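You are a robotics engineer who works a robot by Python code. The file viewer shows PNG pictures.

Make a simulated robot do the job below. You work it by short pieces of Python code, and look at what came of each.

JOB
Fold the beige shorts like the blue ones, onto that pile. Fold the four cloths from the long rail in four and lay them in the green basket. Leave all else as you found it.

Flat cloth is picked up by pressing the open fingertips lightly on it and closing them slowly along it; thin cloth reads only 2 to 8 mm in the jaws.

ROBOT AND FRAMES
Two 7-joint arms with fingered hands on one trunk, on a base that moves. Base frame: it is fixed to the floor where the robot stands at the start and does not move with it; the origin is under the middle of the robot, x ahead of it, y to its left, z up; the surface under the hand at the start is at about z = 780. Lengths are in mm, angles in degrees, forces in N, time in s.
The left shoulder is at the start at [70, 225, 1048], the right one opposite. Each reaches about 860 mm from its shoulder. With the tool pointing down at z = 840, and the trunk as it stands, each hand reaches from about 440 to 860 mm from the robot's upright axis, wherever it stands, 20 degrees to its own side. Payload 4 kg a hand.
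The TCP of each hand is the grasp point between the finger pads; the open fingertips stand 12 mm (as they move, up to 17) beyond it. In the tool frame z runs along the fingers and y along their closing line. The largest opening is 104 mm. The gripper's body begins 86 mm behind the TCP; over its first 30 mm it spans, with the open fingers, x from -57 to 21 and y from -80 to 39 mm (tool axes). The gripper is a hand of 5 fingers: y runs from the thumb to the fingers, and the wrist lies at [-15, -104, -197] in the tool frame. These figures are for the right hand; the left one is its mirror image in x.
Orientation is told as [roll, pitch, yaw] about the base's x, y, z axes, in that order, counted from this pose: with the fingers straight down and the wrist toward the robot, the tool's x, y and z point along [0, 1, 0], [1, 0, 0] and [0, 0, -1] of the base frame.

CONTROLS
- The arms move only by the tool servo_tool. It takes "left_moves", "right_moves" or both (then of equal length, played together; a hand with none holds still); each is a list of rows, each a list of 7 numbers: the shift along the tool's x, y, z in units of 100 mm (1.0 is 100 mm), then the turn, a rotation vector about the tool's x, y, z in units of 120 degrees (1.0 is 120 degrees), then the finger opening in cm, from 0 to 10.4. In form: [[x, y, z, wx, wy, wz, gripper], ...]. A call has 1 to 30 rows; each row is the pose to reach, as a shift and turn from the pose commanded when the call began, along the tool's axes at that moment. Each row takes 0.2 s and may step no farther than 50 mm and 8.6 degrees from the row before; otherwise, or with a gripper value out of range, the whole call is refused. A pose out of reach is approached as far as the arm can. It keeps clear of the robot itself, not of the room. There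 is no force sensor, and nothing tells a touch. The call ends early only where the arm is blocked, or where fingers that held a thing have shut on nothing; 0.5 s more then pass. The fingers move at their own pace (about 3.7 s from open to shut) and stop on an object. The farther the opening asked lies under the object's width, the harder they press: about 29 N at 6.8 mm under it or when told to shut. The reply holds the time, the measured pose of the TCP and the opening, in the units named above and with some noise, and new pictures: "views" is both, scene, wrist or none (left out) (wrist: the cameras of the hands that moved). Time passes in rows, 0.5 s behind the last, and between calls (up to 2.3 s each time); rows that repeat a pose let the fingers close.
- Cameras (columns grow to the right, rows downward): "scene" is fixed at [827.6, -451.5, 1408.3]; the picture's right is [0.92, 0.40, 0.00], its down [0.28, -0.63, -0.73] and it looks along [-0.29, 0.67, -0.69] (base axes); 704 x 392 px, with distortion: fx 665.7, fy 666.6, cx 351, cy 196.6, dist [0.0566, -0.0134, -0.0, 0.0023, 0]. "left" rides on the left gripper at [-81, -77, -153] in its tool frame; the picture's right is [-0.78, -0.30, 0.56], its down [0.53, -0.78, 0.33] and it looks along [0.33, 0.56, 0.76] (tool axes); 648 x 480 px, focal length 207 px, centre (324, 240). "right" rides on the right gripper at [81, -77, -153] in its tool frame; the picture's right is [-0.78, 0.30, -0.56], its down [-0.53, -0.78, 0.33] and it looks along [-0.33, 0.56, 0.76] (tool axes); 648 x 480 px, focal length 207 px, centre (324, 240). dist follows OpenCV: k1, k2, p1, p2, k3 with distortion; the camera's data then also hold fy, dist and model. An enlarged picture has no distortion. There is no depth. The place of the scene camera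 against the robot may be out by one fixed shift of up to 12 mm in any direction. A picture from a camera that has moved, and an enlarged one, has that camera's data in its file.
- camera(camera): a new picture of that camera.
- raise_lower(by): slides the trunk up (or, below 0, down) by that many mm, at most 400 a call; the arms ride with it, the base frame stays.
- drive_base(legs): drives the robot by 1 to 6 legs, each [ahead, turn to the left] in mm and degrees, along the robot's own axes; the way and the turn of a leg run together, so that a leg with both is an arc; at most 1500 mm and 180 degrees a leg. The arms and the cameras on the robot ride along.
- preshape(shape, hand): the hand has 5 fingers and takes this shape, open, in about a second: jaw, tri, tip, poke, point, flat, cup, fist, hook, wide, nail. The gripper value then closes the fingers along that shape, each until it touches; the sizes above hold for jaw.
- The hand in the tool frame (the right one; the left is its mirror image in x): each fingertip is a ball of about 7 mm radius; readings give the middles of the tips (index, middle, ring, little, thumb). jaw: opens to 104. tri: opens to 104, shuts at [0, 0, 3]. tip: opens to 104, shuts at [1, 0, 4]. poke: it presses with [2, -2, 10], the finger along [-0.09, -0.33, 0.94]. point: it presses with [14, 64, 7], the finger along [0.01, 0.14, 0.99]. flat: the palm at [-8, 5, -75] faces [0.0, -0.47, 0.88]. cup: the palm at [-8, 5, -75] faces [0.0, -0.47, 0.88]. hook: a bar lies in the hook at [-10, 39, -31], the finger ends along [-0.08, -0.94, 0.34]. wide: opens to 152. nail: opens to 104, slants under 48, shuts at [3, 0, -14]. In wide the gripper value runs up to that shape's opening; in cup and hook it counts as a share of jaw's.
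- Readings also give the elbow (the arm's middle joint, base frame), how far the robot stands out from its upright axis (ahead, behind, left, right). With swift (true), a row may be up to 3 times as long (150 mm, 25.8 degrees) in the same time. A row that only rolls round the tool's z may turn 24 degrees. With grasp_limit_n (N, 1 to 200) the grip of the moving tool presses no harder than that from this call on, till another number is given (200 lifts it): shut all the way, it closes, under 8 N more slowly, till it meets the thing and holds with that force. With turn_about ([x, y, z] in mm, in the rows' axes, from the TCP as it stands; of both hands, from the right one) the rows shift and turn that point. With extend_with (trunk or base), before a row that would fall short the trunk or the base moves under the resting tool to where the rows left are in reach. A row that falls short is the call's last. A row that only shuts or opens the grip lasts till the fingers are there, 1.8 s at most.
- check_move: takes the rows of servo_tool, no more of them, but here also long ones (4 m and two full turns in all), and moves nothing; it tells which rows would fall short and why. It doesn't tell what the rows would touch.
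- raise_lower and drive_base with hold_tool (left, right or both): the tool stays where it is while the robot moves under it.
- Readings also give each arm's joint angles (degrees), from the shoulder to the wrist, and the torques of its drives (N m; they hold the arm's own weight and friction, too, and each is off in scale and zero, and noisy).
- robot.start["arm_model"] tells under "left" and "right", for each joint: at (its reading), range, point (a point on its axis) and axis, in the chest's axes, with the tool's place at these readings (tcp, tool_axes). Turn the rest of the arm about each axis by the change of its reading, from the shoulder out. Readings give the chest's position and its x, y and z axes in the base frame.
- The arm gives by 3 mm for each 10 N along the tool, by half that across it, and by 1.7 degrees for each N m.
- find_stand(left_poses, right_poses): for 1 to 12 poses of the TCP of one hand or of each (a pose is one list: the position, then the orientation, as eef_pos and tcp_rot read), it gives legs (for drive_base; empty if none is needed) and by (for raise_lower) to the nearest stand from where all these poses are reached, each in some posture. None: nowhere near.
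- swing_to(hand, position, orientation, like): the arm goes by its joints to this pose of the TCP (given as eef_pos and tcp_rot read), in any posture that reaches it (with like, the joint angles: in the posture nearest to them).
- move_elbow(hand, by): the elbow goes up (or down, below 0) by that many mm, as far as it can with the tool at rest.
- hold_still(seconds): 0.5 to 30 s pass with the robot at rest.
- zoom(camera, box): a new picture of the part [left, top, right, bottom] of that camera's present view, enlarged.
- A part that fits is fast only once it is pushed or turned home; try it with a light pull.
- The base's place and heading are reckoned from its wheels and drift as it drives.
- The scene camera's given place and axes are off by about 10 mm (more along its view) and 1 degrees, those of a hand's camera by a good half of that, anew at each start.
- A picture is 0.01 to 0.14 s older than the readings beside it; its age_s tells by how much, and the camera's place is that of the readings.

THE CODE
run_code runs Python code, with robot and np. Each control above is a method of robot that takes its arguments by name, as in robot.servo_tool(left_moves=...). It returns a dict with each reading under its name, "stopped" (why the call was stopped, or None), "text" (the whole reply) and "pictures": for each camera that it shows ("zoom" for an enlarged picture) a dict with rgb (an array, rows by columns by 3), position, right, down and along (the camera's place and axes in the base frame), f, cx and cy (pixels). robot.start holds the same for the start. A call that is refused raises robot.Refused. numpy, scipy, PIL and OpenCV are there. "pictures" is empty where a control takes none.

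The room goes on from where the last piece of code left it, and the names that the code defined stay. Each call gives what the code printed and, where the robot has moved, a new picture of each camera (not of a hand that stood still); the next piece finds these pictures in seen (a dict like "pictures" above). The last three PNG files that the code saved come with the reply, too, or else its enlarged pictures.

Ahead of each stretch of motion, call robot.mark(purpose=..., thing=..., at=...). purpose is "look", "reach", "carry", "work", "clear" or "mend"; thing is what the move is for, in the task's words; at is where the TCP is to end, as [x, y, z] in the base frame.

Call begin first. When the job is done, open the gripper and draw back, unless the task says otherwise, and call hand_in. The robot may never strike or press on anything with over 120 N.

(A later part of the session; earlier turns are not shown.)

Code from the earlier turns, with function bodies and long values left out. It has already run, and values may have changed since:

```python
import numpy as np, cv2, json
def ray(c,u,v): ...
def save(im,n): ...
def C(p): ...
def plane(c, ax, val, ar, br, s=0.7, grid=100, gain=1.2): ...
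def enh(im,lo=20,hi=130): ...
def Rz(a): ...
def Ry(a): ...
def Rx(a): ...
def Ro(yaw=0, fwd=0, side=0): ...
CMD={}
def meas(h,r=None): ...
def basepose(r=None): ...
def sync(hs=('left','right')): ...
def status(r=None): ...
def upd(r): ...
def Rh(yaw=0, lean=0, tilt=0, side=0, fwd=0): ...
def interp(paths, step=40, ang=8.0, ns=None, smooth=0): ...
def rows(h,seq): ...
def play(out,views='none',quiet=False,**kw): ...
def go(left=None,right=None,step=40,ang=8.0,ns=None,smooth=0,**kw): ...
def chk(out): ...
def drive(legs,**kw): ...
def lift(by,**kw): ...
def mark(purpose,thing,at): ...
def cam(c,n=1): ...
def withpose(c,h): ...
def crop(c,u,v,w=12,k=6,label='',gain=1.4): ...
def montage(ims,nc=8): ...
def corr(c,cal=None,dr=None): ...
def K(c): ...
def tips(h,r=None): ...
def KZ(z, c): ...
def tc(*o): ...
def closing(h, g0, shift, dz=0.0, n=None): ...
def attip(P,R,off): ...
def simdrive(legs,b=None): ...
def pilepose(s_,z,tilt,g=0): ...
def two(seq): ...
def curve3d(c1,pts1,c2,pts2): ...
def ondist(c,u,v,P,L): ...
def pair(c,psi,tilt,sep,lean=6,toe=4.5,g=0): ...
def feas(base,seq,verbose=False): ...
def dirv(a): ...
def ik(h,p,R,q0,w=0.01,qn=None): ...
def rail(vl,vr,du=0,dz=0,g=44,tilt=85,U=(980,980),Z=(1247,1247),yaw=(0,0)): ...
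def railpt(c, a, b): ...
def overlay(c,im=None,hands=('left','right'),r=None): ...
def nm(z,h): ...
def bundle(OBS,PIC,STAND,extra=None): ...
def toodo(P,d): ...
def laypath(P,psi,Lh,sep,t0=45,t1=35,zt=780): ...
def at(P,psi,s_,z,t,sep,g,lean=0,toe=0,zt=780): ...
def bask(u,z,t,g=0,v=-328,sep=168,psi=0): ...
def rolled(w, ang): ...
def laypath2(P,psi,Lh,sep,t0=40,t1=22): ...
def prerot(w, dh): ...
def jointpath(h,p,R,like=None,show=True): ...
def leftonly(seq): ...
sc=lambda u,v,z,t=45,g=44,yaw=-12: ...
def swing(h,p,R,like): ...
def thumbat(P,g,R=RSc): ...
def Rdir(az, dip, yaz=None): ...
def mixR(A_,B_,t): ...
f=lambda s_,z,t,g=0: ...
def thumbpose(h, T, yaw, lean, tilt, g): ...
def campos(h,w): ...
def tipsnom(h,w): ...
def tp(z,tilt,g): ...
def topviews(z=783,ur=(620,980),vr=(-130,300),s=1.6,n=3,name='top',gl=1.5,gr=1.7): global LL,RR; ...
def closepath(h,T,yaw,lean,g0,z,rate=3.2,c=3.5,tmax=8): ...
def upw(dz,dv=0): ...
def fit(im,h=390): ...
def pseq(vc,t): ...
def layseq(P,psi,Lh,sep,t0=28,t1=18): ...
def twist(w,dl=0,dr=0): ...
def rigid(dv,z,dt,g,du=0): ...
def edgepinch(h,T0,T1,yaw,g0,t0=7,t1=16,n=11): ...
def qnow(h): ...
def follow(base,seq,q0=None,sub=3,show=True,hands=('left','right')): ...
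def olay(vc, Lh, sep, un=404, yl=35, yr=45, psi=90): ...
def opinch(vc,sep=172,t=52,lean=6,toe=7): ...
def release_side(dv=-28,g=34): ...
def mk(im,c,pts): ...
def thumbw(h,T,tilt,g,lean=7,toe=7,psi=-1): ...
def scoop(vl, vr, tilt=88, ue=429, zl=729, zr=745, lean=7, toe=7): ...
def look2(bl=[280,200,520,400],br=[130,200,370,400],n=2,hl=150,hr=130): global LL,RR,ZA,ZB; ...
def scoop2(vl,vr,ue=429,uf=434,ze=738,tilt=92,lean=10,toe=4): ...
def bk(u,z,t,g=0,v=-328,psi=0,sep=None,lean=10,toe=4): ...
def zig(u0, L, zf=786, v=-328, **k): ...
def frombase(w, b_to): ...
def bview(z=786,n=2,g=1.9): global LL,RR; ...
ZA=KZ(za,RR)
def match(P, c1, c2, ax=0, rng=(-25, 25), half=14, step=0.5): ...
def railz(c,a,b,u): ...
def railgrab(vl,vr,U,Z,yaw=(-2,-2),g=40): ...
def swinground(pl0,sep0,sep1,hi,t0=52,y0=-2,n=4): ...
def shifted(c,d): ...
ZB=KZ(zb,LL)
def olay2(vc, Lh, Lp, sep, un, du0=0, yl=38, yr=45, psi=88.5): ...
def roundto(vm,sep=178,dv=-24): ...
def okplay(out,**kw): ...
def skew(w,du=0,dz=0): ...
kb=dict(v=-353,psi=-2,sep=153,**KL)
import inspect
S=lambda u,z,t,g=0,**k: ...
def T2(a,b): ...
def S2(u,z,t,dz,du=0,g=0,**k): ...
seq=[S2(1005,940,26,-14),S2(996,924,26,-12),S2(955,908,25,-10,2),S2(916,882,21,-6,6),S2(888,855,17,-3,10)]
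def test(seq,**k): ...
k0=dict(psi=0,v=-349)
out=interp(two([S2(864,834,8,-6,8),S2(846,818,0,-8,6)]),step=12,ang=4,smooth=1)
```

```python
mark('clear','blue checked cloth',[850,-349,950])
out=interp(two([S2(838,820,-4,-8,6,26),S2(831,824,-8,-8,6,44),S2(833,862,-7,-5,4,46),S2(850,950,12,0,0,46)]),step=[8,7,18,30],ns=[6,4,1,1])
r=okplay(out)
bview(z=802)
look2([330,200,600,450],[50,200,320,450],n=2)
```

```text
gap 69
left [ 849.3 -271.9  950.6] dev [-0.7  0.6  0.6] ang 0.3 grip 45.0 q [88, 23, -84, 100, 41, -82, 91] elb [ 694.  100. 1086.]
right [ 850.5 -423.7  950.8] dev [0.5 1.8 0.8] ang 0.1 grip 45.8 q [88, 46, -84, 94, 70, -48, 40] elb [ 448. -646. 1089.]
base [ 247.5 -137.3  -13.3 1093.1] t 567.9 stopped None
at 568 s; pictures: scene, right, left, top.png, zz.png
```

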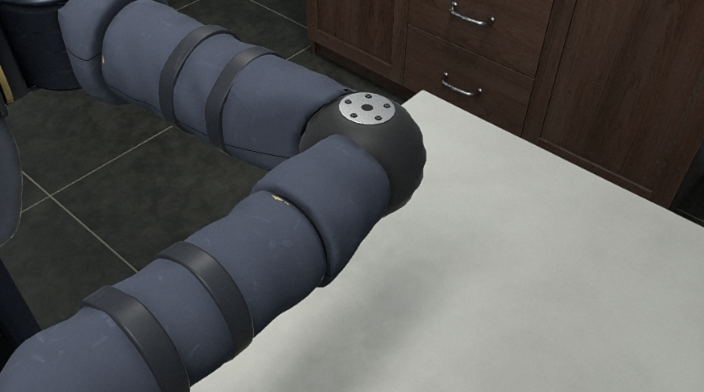

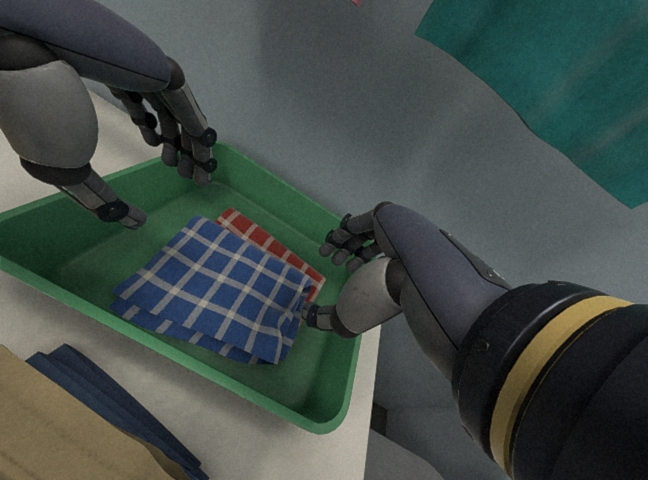

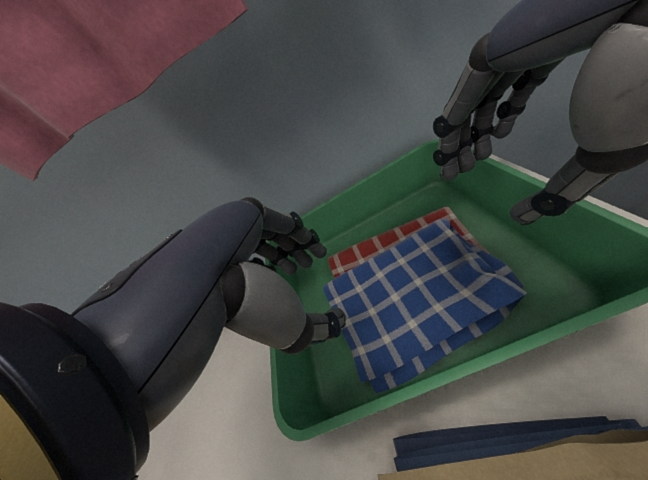

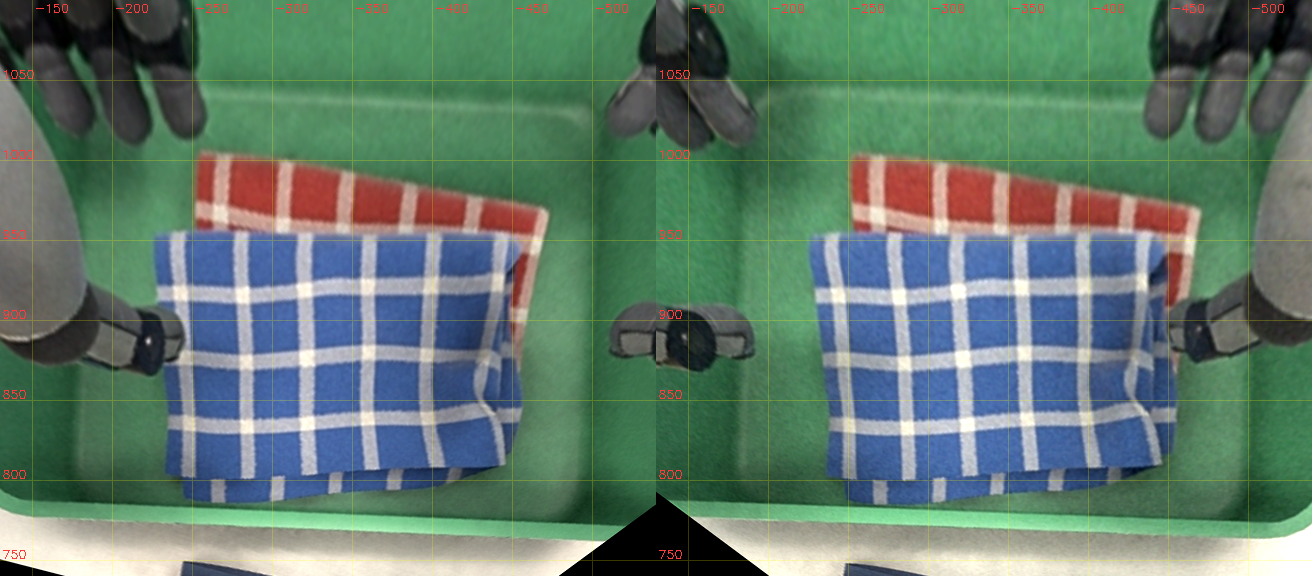

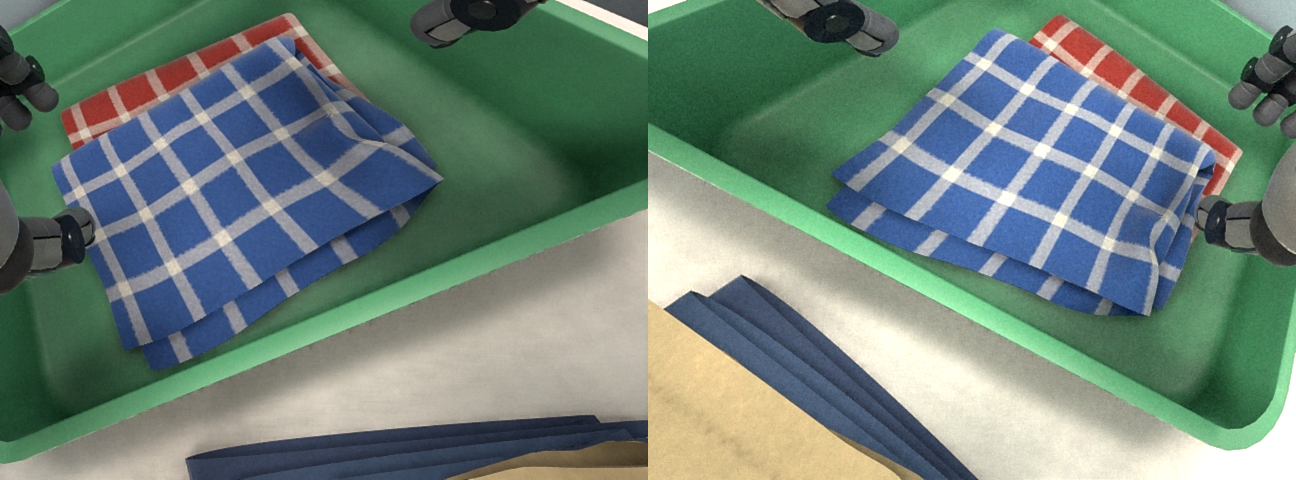

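```python
for n_,a,b in [('top L',(124,350),(832,176)),('2nd L',(150,370),(826,207)),('top R',(443,179),(1151,316)),('fold L',(52,163),(992,30)),('fold R',(292,35),(1214,156)),('mid',(243,162),(1043,150)),('bump',(356,142),(1152,250)),('s1x1',(173,267),(954,173))]:
    print(n_,T2(a,b))
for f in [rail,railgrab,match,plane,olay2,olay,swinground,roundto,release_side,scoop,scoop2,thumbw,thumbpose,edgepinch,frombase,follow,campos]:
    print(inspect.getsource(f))
```

```text
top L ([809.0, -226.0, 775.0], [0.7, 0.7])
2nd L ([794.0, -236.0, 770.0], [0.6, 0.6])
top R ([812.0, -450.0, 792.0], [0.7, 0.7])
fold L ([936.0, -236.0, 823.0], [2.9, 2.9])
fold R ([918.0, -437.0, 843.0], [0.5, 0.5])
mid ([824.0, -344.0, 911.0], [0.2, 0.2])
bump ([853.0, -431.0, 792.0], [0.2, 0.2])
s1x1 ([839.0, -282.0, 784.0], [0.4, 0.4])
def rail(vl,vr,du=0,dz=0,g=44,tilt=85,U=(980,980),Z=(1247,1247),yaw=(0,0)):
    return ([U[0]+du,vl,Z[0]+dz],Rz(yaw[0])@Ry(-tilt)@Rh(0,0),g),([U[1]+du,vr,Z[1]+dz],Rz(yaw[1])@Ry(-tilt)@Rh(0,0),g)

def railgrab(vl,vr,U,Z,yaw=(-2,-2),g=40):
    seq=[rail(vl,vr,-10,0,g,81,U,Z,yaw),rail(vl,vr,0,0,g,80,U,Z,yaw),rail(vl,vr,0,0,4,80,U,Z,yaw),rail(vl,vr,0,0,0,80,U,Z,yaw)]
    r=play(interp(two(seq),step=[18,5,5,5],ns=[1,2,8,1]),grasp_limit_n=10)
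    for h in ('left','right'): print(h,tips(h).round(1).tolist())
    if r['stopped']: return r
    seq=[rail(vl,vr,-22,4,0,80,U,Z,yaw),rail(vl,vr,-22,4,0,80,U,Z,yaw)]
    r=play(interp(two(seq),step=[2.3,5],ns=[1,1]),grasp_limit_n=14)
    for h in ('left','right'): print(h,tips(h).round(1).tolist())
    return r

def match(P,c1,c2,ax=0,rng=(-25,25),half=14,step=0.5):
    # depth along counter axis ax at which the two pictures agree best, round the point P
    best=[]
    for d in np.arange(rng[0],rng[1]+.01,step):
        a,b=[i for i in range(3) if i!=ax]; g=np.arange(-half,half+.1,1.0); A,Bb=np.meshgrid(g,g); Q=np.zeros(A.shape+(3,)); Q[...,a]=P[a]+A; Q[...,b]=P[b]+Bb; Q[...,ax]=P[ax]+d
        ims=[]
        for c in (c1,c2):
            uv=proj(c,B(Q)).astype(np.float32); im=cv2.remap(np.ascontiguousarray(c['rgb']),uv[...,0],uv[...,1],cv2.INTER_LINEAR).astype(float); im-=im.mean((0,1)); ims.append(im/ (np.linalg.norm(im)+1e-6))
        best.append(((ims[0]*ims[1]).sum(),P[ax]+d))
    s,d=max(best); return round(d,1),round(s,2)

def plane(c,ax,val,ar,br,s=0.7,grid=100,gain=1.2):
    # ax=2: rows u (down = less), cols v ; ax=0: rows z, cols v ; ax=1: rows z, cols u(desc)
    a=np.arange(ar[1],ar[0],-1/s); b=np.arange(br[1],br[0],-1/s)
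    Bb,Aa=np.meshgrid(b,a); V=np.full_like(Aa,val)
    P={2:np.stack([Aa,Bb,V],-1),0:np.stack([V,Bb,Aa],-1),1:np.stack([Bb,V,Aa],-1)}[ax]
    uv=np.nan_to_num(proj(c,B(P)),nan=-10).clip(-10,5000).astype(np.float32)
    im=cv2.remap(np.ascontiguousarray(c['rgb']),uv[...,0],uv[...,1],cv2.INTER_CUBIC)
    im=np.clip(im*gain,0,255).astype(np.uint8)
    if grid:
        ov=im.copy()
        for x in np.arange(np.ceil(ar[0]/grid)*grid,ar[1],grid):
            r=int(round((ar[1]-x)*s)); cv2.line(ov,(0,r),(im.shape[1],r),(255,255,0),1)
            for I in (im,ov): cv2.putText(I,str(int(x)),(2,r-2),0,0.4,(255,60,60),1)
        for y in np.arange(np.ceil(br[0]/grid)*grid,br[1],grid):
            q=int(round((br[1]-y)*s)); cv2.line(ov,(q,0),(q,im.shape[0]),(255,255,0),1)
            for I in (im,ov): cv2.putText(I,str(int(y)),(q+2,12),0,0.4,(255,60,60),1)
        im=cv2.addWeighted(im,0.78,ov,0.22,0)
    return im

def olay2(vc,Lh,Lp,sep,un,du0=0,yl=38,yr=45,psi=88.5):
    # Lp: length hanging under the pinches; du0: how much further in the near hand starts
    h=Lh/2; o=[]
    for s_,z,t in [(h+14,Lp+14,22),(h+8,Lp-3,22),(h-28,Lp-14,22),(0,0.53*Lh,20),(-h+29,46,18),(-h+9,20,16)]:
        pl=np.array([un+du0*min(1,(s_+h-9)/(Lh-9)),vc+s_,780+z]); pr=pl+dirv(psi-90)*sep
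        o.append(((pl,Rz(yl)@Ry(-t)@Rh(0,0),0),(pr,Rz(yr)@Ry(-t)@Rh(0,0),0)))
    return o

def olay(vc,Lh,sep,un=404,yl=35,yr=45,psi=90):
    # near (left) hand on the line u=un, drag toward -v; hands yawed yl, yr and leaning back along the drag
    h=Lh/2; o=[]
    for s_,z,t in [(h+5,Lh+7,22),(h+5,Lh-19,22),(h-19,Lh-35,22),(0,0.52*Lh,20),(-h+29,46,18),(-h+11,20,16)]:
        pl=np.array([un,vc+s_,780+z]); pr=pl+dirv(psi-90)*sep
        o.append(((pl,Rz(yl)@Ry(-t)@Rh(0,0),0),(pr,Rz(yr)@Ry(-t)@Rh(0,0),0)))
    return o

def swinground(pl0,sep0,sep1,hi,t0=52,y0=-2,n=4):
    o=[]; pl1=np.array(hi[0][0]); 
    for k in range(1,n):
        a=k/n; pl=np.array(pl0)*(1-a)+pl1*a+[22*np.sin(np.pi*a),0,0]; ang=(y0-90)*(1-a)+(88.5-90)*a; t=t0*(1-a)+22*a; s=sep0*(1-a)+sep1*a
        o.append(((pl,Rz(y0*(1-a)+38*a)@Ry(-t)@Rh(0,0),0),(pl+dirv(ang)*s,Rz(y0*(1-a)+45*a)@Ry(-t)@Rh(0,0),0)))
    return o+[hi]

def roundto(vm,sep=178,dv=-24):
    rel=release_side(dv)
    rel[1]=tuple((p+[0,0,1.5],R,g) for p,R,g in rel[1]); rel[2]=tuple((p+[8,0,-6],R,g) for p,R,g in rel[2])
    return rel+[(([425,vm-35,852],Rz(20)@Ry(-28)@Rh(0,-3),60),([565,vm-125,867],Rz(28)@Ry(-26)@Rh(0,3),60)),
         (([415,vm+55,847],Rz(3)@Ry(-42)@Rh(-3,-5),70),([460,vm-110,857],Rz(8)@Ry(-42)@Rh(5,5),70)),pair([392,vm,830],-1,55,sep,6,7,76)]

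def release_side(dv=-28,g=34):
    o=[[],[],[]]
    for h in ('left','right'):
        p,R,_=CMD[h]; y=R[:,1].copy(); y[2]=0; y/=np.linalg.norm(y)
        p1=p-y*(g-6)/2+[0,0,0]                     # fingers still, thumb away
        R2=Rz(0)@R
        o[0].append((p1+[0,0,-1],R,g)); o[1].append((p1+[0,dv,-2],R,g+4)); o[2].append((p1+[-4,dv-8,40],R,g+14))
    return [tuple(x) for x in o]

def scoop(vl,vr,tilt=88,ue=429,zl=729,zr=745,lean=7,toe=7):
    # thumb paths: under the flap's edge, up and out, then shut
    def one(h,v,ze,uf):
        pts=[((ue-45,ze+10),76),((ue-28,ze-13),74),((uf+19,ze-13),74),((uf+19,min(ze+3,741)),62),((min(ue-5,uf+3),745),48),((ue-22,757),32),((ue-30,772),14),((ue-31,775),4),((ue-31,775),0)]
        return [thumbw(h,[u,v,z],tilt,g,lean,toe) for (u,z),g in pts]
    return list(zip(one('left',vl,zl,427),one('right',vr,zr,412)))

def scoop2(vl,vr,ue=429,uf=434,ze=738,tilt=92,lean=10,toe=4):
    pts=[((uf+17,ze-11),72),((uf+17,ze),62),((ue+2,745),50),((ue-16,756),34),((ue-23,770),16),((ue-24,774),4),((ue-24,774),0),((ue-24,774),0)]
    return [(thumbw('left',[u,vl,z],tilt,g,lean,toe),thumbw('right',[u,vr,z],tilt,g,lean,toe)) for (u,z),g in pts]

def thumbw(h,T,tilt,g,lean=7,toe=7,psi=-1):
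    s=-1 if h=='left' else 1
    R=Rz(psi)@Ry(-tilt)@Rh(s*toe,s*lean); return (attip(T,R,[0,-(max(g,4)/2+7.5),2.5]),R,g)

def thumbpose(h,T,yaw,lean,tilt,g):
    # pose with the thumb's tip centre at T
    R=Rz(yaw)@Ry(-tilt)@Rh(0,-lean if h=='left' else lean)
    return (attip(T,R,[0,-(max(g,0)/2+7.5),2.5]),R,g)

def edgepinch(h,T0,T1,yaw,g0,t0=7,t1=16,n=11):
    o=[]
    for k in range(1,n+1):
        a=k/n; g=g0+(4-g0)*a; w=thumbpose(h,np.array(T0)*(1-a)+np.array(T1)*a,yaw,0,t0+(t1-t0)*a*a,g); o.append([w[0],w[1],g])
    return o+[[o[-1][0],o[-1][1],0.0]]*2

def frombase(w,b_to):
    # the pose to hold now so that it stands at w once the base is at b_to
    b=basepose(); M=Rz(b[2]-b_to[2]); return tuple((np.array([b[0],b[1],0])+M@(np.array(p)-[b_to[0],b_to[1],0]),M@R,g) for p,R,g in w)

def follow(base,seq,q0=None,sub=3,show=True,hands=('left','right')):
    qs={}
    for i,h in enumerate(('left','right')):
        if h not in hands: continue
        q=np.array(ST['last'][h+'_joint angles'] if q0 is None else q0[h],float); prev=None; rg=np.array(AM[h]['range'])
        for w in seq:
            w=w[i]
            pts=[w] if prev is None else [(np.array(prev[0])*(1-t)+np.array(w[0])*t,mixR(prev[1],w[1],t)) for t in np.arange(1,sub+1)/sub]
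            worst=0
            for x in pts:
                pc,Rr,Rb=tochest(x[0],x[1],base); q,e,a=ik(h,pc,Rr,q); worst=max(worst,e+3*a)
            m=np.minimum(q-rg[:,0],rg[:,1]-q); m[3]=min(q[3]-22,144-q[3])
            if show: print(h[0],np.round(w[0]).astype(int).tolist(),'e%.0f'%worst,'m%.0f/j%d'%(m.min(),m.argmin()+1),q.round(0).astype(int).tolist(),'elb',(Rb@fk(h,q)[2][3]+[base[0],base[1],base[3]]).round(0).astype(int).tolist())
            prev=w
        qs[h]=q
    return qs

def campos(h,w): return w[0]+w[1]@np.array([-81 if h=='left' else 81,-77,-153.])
at 568 s; pictures: none, as the robot has not moved
```

```python
U=(983,977); Z=(1247,1247); vl,vr=-108,-313
b=basepose(); print(b)
seq=[((CMD['left'][0],CMD['left'][1],46),(CMD['right'][0],CMD['right'][1],46)),pair([850,-290,1090],0,45,180,6,2,42),rail(vl,vr,-95,0,40,85,U,Z),rail(vl,vr,0,0,40,80,U,Z),rail(vl,vr,-55,16,0,80,U,Z),rail(vl,vr,-150,95,0,68,U,Z),rail(vl,vr,-205,125,0,60,U,Z),rail(vl,vr,-235,85,0,52,U,Z)]
follow(b,seq)
LL=withpose(cam('left',2),'left'); RR=withpose(cam('right',2),'right')
save(np.hstack([plane(K(LL),0,972,(1080,1290),(-660,-40),1.0,50,2.0),plane(K(RR),0,972,(1080,1290),(-660,-40),1.0,50,2.0)]),'pl')
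```

```text
(np.float64(247.47565050602338), np.float64(-137.27640877667426), np.float64(-13.3), 1093.1)
l [850, -272, 950] e0 m33/j6 [88, 23, -84, 100, 41, -82, 90] elb [696, 99, 1086]
l [850, -200, 1090] e0 m25/j4 [121, 28, -111, 119, 29, -88, 110] elb [654, 137, 1240]
l [888, -108, 1247] e0 m24/j6 [115, 42, -107, 119, -15, -91, 99] elb [644, 213, 1198]
l [983, -108, 1247] e0 m40/j6 [113, 39, -105, 100, -12, -75, 102] elb [655, 195, 1192]
l [928, -108, 1263] e0 m32/j6 [116, 41, -104, 111, -8, -83, 97] elb [643, 209, 1205]
l [833, -108, 1342] e0 m27/j4 [139, 40, -101, 117, 28, -87, 88] elb [586, 215, 1291]
l [778, -108, 1372] e0 m23/j6 [145, 38, -93, 115, 45, -92, 81] elb [562, 211, 1317]
l [748, -108, 1332] e0 m19/j6 [149, 38, -94, 119, 57, -96, 85] elb [549, 214, 1326]
r [850, -426, 950] e0 m50/j4 [88, 46, -84, 94, 70, -48, 40] elb [447, -647, 1088]
r [850, -380, 1090] e0 m30/j4 [85, 47, -73, 114, 25, -52, 68] elb [444, -649, 1079]
r [882, -313, 1247] e0 m39/j4 [81, 28, -66, 105, -29, -56, 85] elb [522, -575, 1052]
r [977, -313, 1247] e0 m41/j2 [85, 18, -67, 82, -26, -44, 88] elb [553, -530, 1074]
r [922, -313, 1263] e0 m47/j2 [86, 24, -67, 96, -19, -52, 83] elb [536, -559, 1081]
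r [827, -313, 1342] e0 m37/j4 [103, 30, -63, 107, 17, -68, 66] elb [508, -582, 1169]
r [772, -313, 1372] e0 m36/j4 [112, 30, -58, 108, 35, -78, 60] elb [491, -582, 1211]
r [742, -313, 1332] e0 m30/j6 [112, 33, -58, 114, 43, -85, 61] elb [481, -592, 1212]
at 568 s; pictures: pl.png
```

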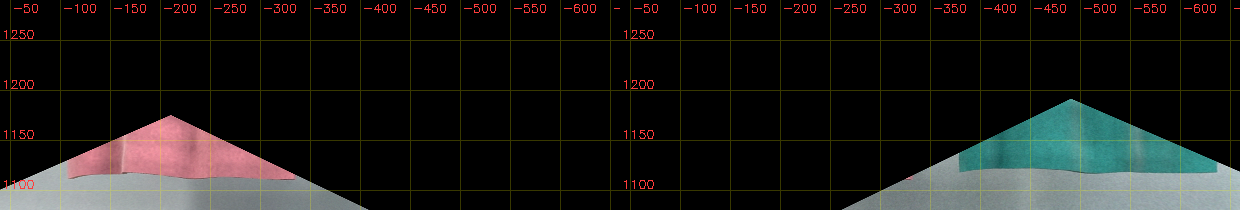

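```python
mark('reach','pink cloth',[885,-213,1247])
vl,vr=-112,-313
out=interp(two([pair([850,-292,1090],0,45,180,6,2,42),rail(vl,vr,-95,0,40,85,U,Z)]),step=42,smooth=1)
r=okplay(out)
LL=withpose(cam('left',2),'left'); RR=withpose(cam('right',2),'right')
Lk,Rk=K(LL),K(RR)
save(np.hstack([plane(Lk,0,973,(1080,1290),(-400,-40),1.7,50,2.0),plane(Rk,0,973,(1080,1290),(-400,-40),1.7,50,2.0)]),'pl')
```

```text
gap 39
left [ 887.4 -109.7 1247.3] dev [-0.6  2.3  0.3] ang 0.2 grip 39.8 q [108, 43, -98, 119, -18, -89, 93] elb [ 650.  215. 1170.]
right [ 882.5 -311.8 1247.2] dev [0.5 1.2 0.2] ang 0.3 grip 40.9 q [83, 28, -68, 105, -28, -56, 88] elb [ 520. -576. 1060.]
base [ 247.5 -137.3  -13.3 1091.6] t 571.2 stopped None
at 571 s; pictures: scene, right, left, pl.png
```

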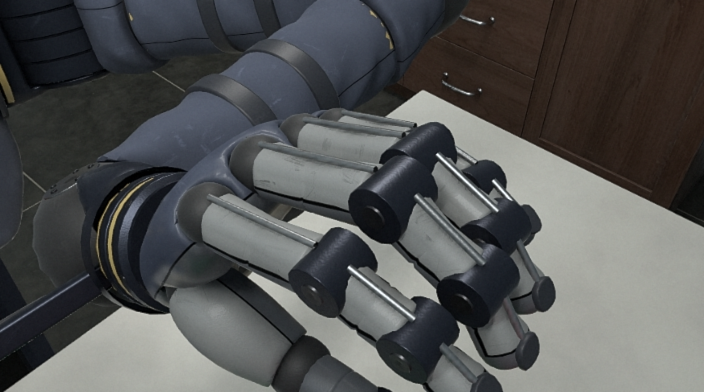

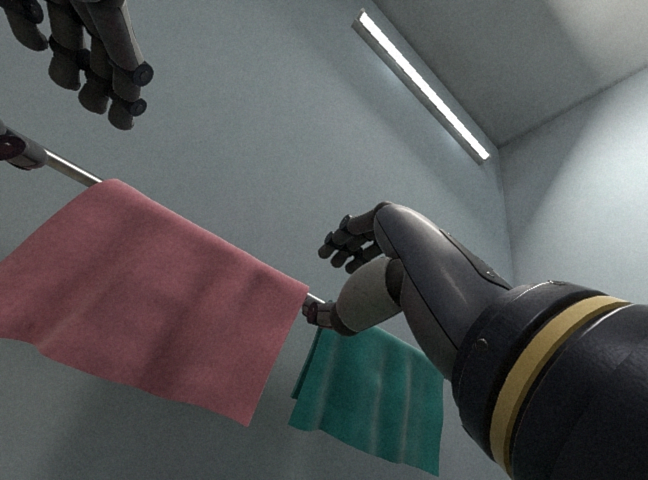

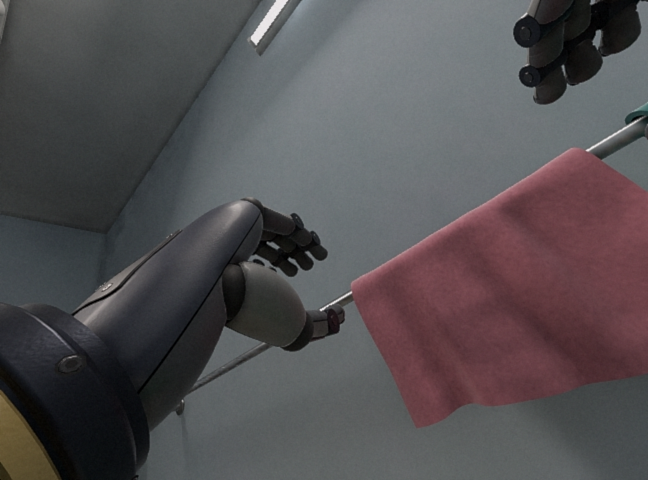

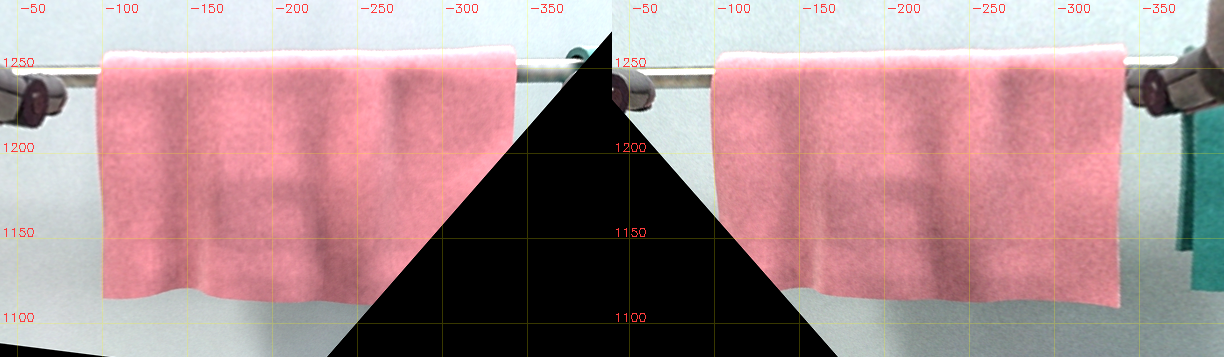

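```python
for P in [(973,-98,1247),(973,-100,1252),(973,-342,1250),(973,-342,1256),(973,-99,1200),(973,-340,1225),(973,-150,1125),(973,-230,1200)]:
    print(P,match(P,Lk,Rk,half=9))
look2([320,250,400,320],[70,150,150,220],n=2,hl=170,hr=170); ZB1,ZA1=ZB,ZA; im1=np.hstack([enh(ZB['rgb'],0,150),enh(ZA['rgb'],0,150)])
look2([545,120,625,190],[270,260,350,330],n=2,hl=170,hr=170); im2=np.hstack([enh(ZB['rgb'],0,150),enh(ZA['rgb'],0,150)])
save(im1,'z1'); save(im2,'zz')
```

```text
(973, -98, 1247) (np.float64(985.0), np.float64(0.98))
(973, -100, 1252) (np.float64(986.5), np.float64(0.98))
(973, -342, 1250) (np.float64(998.0), np.float64(0.91))
(973, -342, 1256) (np.float64(998.0), np.float64(0.94))
(973, -99, 1200) (np.float64(984.0), np.float64(0.98))
(973, -340, 1225) (np.float64(984.0), np.float64(0.56))
(973, -150, 1125) (np.float64(974.0), np.float64(0.94))
(973, -230, 1200) (np.float64(989.0), np.float64(0.87))
at 571 s; pictures: z1.png, zz.png
```

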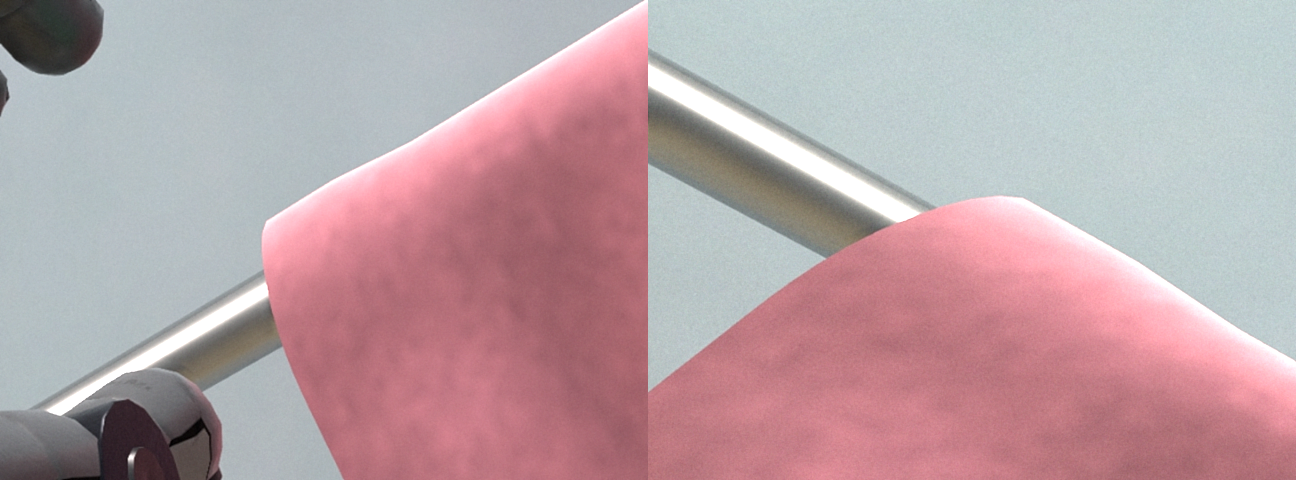

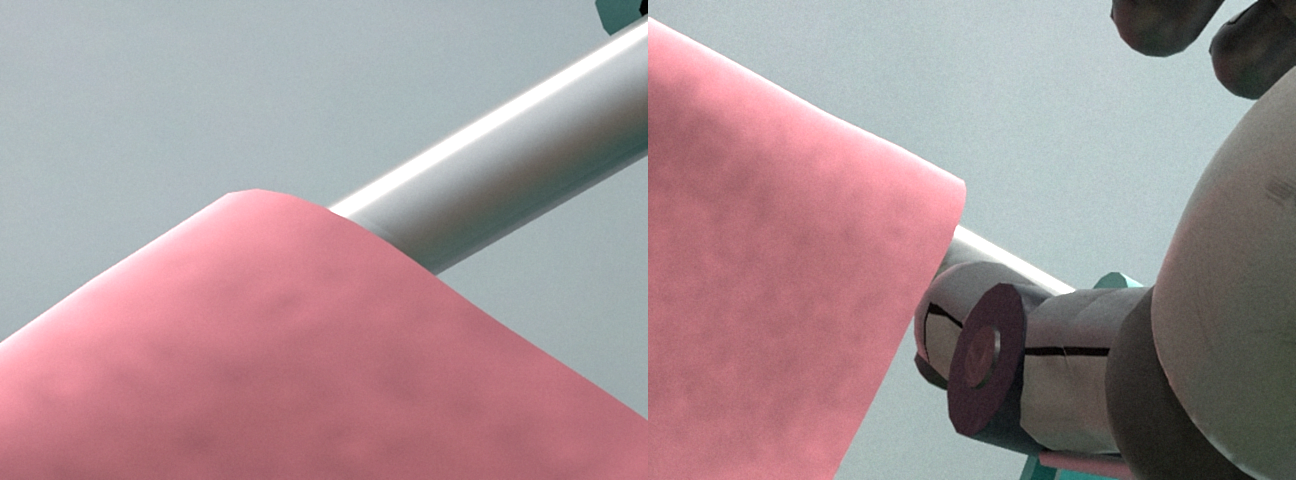

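```python
def railfit(c,up,lo,vq,zr=1249.5,rad=6.25):
    o=C(np.array(c['position'],float))
    def d(p): 
        x=ray(c,p[0],p[1]); x=x[1] if isinstance(x,tuple) else x
        q=C(np.array(c['position'])+np.array(x)*100)-o; return q/np.linalg.norm(q)
    dirr=np.array([np.sin(np.radians(2)),np.cos(np.radians(2)),0]); e1=np.array([dirr[1],-dirr[0],0])
    el=lambda p:(lambda q:np.arctan2(q[2],q@e1))(d(p))
    a=np.mean([el(p) for p in up]); b_=np.mean([el(p) for p in lo]); m=(a+b_)/2
    D1=(zr-o[2])/np.sin(m); D2=rad/np.sin((a-b_)/2)
    f=lambda D:(lambda P:P+dirr*(vq-P[1])/dirr[1])(o+D*(e1*np.cos(m)+[0,0,np.sin(m)]))
    return 'byheight',f(D1).round(1).tolist(),'bydia',f(D2).round(1).tolist(),'spread',np.degrees([el(p) for p in up]).round(2).tolist()
print(railfit(ZB1,[(262,271),(48,405)],[(278,348),(203,390)],-120))
print(railfit(ZA1,[(0,49),(282,205)],[(0,163),(180,258)],-120))
print(railfit(ZB,[(330,207),(647,15)],[(437,274),(647,155)],-321))
```

```text
('byheight', [994.2, -120.0, 1249.5], 'bydia', [983.3, -120.0, 1246.8], 'spread', [15.25, 14.94])
('byheight', [991.5, -120.0, 1249.5], 'bydia', [970.7, -120.0, 1244.2], 'spread', [15.75, 15.8])
('byheight', [981.0, -321.0, 1249.5], 'bydia', [962.5, -321.0, 1244.9], 'spread', [15.44, 15.56])
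at 571 s; pictures: none, as the robot has not moved
```

```python
U=(985,978); vl,vr=-119,-322
out=interp(two([rail(vl,vr,-45,0,40,82,U,Z,(-8,4))]),step=20,ang=3)
r=okplay(out)
LL=withpose(cam('left',2),'left'); RR=withpose(cam('right',2),'right')
Lk,Rk=K(LL),K(RR)
save(np.hstack([plane(Lk,0,978,(1080,1290),(-400,-40),1.7,50,2.0),plane(Rk,0,978,(1080,1290),(-400,-40),1.7,50,2.0)]),'pl')
for P in [(978,-97,1247),(978,-98,1252),(978,-344,1250),(978,-344,1256),(978,-97,1200),(978,-340,1225),(978,-150,1125),(978,-230,1200)]:
    print(P,match(P,Lk,Rk,half=9))
```

```text
gap 51
left [ 939.2 -118.4 1247.4] dev [-0.8  0.6  0.4] ang 0.2 grip 39.8 q [108, 45, -98, 110, -17, -72, 100] elb [ 646.  225. 1165.]
right [ 933.3 -320.7 1247.4] dev [0.3 1.3 0.4] ang 0.2 grip 40.8 q [84, 26, -67, 93, -26, -44, 91] elb [ 527. -566. 1066.]
base [ 247.5 -137.3  -13.3 1091.3] t 573.1 stopped None
(978, -97, 1247) (np.float64(982.0), np.float64(0.98))
(978, -98, 1252) (np.float64(983.0), np.float64(0.98))
(978, -344, 1250) (np.float64(967.5), np.float64(0.87))
(978, -344, 1256) (np.float64(1003.0), np.float64(0.88))
(978, -97, 1200) (np.float64(986.5), np.float64(0.75))
(978, -340, 1225) (np.float64(954.5), np.float64(0.55))
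(978, -150, 1125) (np.float64(990.5), np.float64(0.54))
(978, -230, 1200) (np.float64(981.5), np.float64(0.93))
at 573 s; pictures: scene, right, left, pl.png
```

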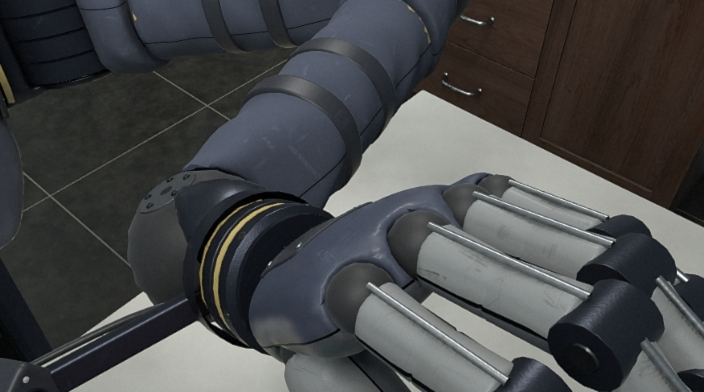

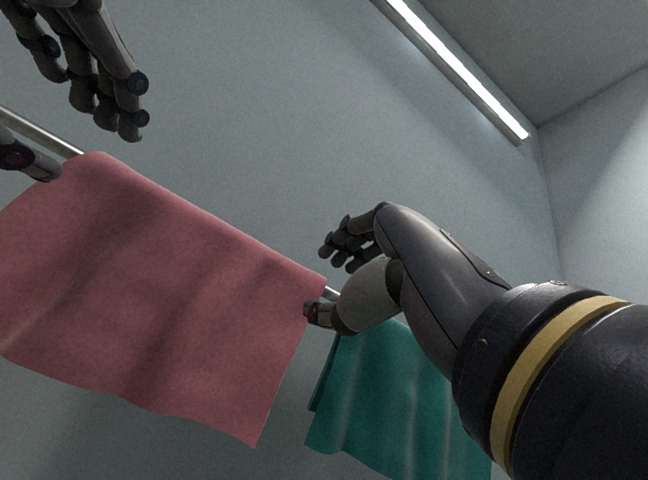

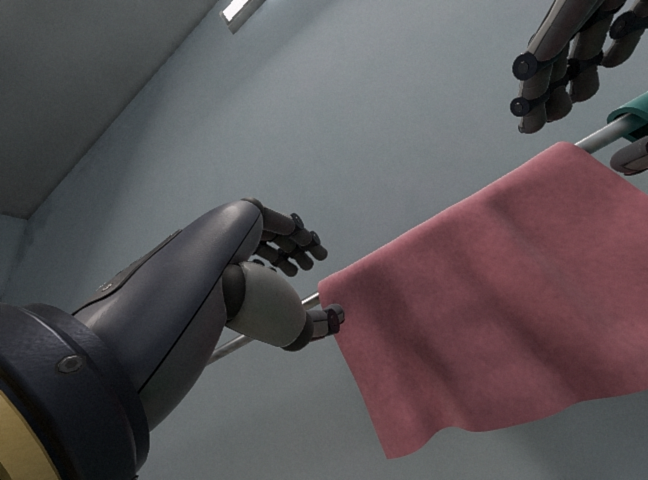

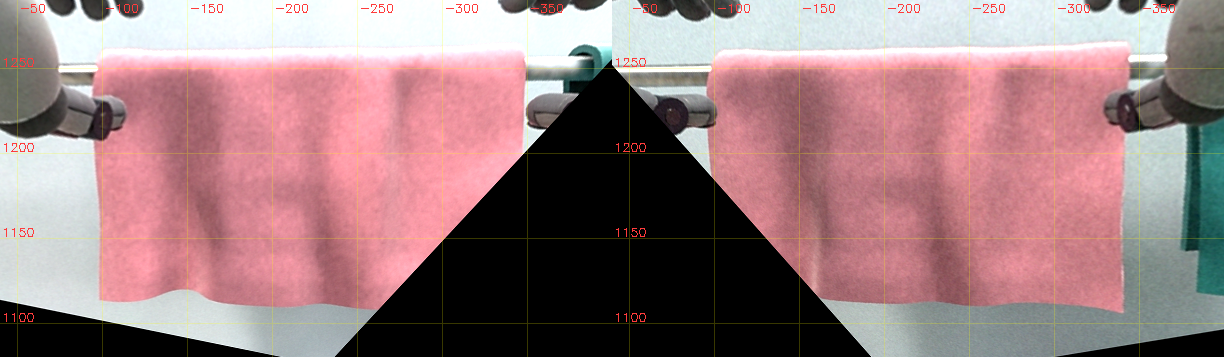

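```python
look2([285,260,365,330],[40,120,120,190],n=2); ZB1,ZA1=ZB,ZA; im1=np.hstack([enh(ZB['rgb'],0,150),enh(ZA['rgb'],0,150)])
look2([545,105,635,180],[290,255,370,325],n=2); im2=np.hstack([enh(ZB['rgb'],0,150),enh(ZA['rgb'],0,150)])
save(im1,'z1'); save(im2,'zz')
print([campos(h,meas(h)).round(0) for h in ('left','right')])
```

```text
[array([ 767., -176., 1192.]), array([ 766., -252., 1192.])]
at 573 s; pictures: z1.png, zz.png
```

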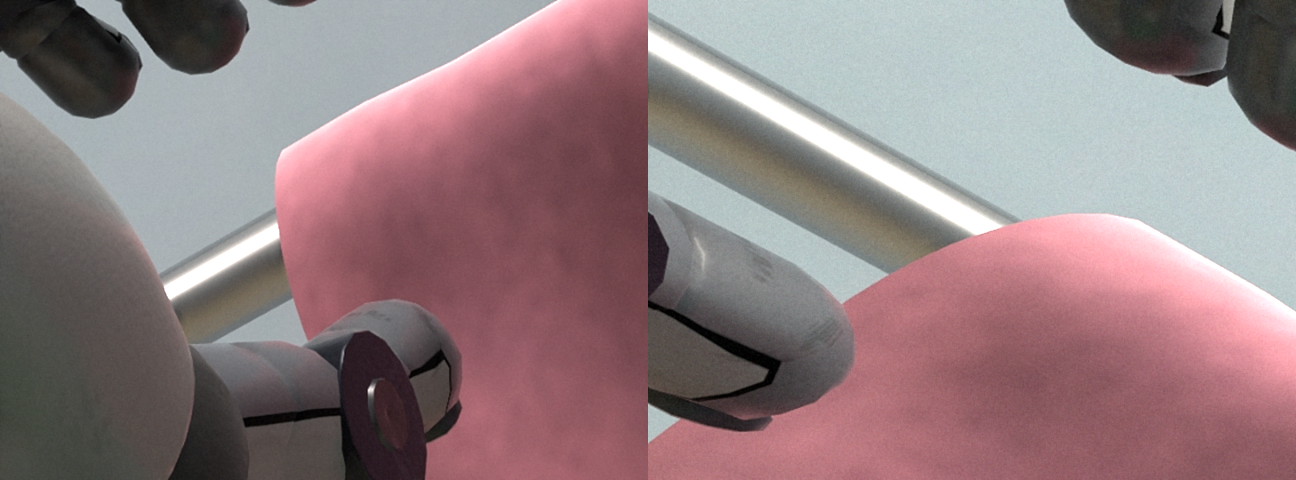

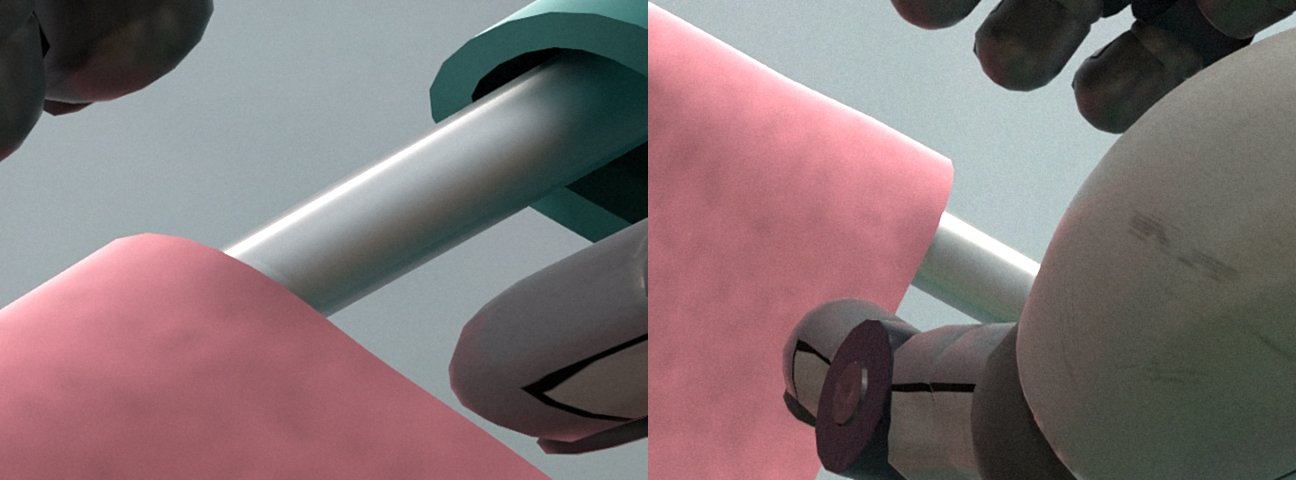

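```python
print(railfit(ZB1,[(274,208),(160,274)],[(292,298),(212,342)],-119))
print(railfit(ZA1,[(0,12),(372,219)],[(0,141),(241,273)],-119))
print(railfit(ZB,[(221,250),(470,101)],[(327,317),(560,189)],-322))
print(railfit(ZA,[(296,210),(392,265)],[(265,284),(334,323)],-322))
# side edges of the cloth where they cross the rail's silhouettes
print(tc((ZB1,284,150),(ZA1,492,221)), tc((ZB1,275,208),(ZA1,372,219)), tc((ZB1,292,298),(ZA1,241,273)))
print(tc((ZB,115,239),(ZA,303,160)), tc((ZB,221,250),(ZA,296,210)), tc((ZB,327,317),(ZA,265,284)))
```

```text
('byheight', [992.1, -119.0, 1249.5], 'bydia', [971.8, -119.0, 1244.4], 'spread', [16.0, 15.95])
('byheight', [990.4, -119.0, 1249.5], 'bydia', [973.4, -119.0, 1244.9], 'spread', [16.66, 16.74])
('byheight', [980.3, -322.0, 1249.5], 'bydia', [960.6, -322.0, 1244.4], 'spread', [16.21, 16.42])
('byheight', [977.4, -322.0, 1249.5], 'bydia', [968.9, -322.0, 1247.2], 'spread', [17.07, 17.05])
([991.0, -97.0, 1264.0], [0.3, 0.3]) ([983.0, -95.0, 1254.0], [0.2, 0.2]) ([982.0, -93.0, 1240.0], [0.1, 0.1])
([977.0, -342.0, 1264.0], [0.5, 0.5]) ([969.0, -341.0, 1254.0], [0.4, 0.4]) ([969.0, -341.0, 1240.0], [0.5, 0.5])
at 573 s; pictures: none, as the robot has not moved
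```

```python
U=(988,976.5); vl,vr=-116,-320; YW=(-7.2,0.8)
mark('reach','pink cloth',[982,-218,1247])
r=railgrab(vl,vr,U,Z,yaw=YW)
look2([280,200,420,320],[20,90,160,210],n=2); im1=np.hstack([enh(ZB['rgb'],0,150),enh(ZA['rgb'],0,150)])
look2([490,70,630,190],[240,200,380,320],n=2); im2=np.hstack([enh(ZB['rgb'],0,150),enh(ZA['rgb'],0,150)])
save(im1,'z1'); save(im2,'zz')
```

```text
left [ 986.7 -114.7 1248.1] dev [-1.3  1.3  1.1] ang 0.2 grip 21.4 q [106, 42, -97, 99, -16, -65, 101] elb [ 654.  210. 1163.]
right [ 976.2 -318.8 1249.3] dev [-0.3  1.2  2.3] ang 0.4 grip 21.9 q [86, 20, -69, 81, -26, -42, 90] elb [ 549. -537. 1079.]
base [ 247.5 -137.3  -13.3 1091.9] t 577.4 stopped None
left [[992.4, -121.2, 1266.7], [995.1, -104.1, 1265.8], [992.2, -86.8, 1262.9], [983.0, -70.6, 1265.4], [986.2, -115.7, 1235.9]]
right [[982.7, -312.3, 1267.3], [983.5, -330.6, 1266.3], [980.0, -347.4, 1265.2], [967.5, -361.5, 1266.9], [974.6, -318.2, 1236.2]]
left [ 965.9 -115.  1251. ] dev [-0.1  1.   0. ] ang 0.1 grip 14.1 q [108, 44, -98, 104, -15, -68, 100] elb [ 649.  217. 1168.]
right [ 955.  -319.  1251.9] dev [0.5 1.  0.9] ang 0.3 grip 10.4 q [86, 22, -68, 87, -24, -46, 88] elb [ 541. -548. 1078.]
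base [ 247.5 -137.3  -13.3 1090.7] t 579.9 stopped None
left [[970.3, -121.9, 1262.8], [972.3, -105.4, 1261.8], [971.2, -87.0, 1263.7], [961.2, -71.8, 1264.5], [965.2, -115.0, 1246.1]]
right [[959.5, -313.1, 1263.1], [960.0, -329.7, 1263.0], [956.7, -346.8, 1261.9], [945.6, -362.9, 1263.8], [955.4, -317.0, 1246.2]]
at 580 s; pictures: scene, right, left, z1.png, zz.png
```

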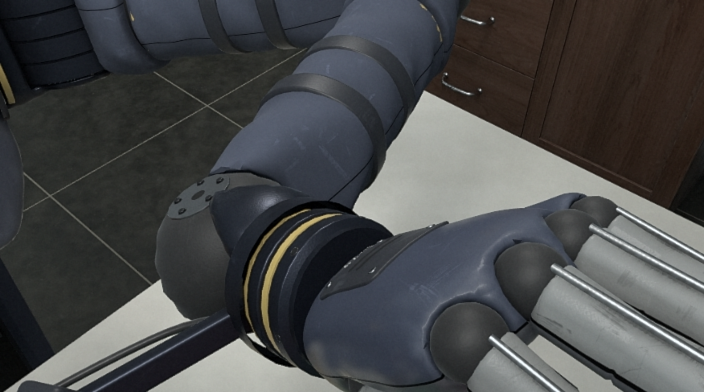

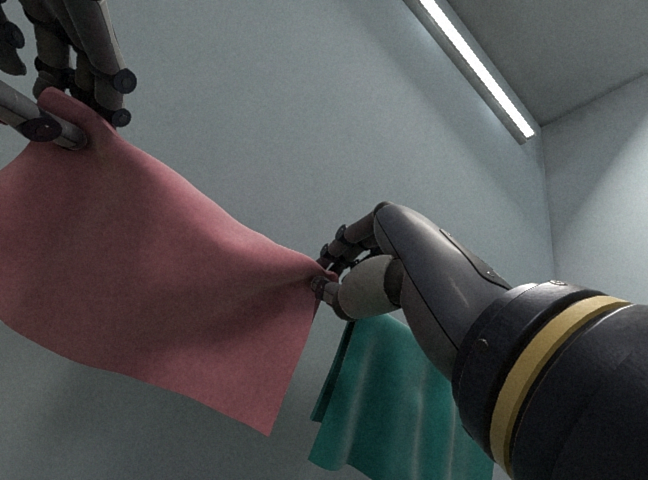

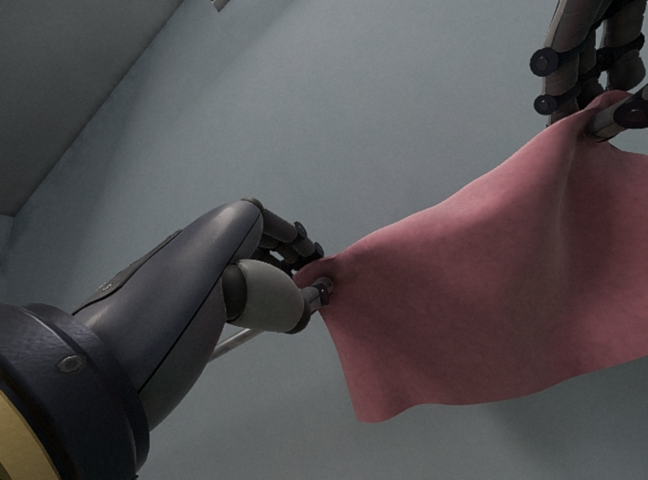

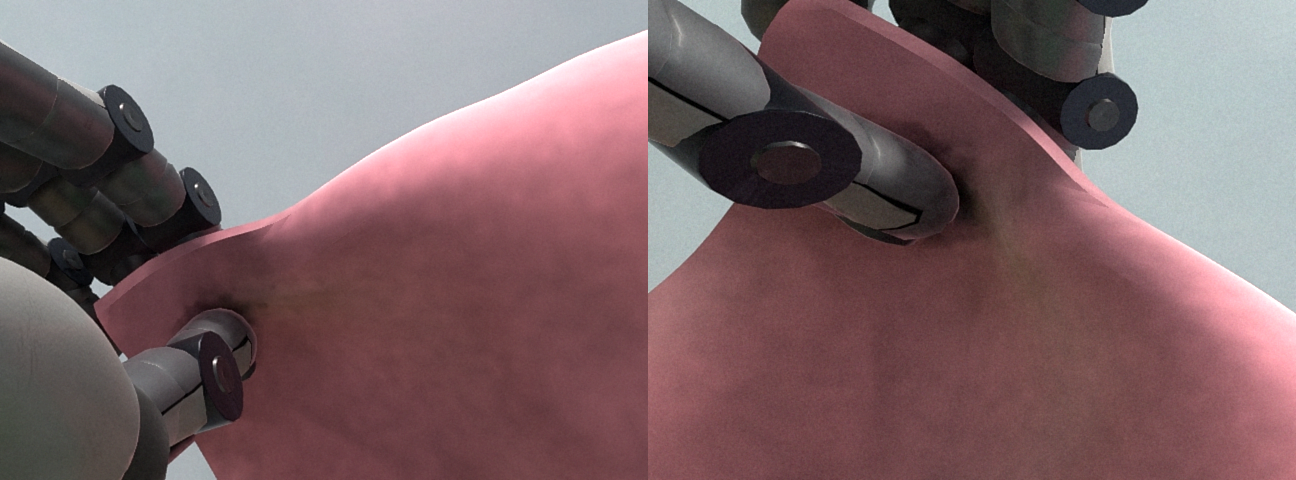

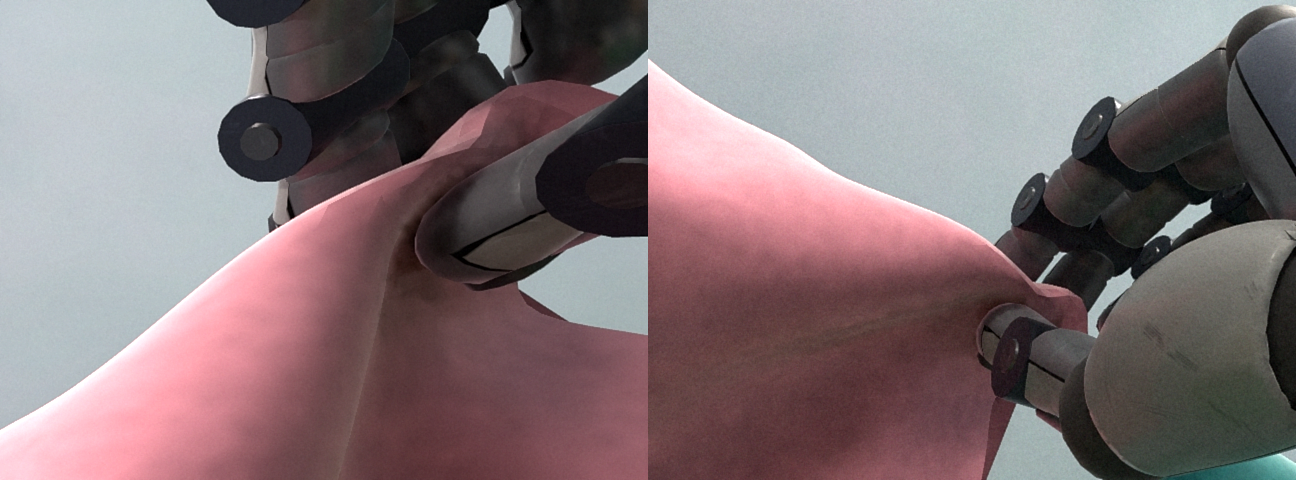

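```python
mark('carry','pink cloth',[780,-218,1290])
seq=[rail(vl,vr,-55,16,0,80,U,Z,YW),rail(vl,vr,-135,72,0,68,U,Z,YW),rail(vl,vr,-180,72,0,58,U,Z,YW),rail(vl,vr,-210,45,0,48,U,Z,YW)]
out=interp(two(seq),step=[9,22,24,24],smooth=1)
r=okplay(out,grasp_limit_n=16)
for h in ('left','right'): print(h,tips(h).round(1).tolist())
look2([270,120,648,450],[0,120,380,450],n=2)
```

```text
gap 66
left [ 776.2 -115.3 1291.5] dev [-1.8  0.7 -0.5] ang 0.3 grip 5.7 q [131, 42, -81, 121, 50, -94, 77] elb [ 602.  224. 1261.]
right [ 766.1 -318.8 1292.3] dev [-0.4  1.2  0.3] ang 0.2 grip 5.5 q [111, 35, -63, 113, 45, -80, 62] elb [ 473. -601. 1201.]
base [ 247.5 -137.3  -13.3 1091.3] t 583.1 stopped None
left [[785.5, -122.5, 1297.3], [786.6, -106.0, 1296.5], [782.8, -88.0, 1296.8], [778.2, -72.3, 1305.4], [772.9, -116.1, 1285.7]]
right [[775.6, -313.3, 1297.5], [775.5, -329.5, 1297.2], [772.9, -346.5, 1300.1], [762.9, -361.2, 1306.2], [762.8, -318.0, 1285.4]]
at 584 s; pictures: scene, right, left, zz.png
```

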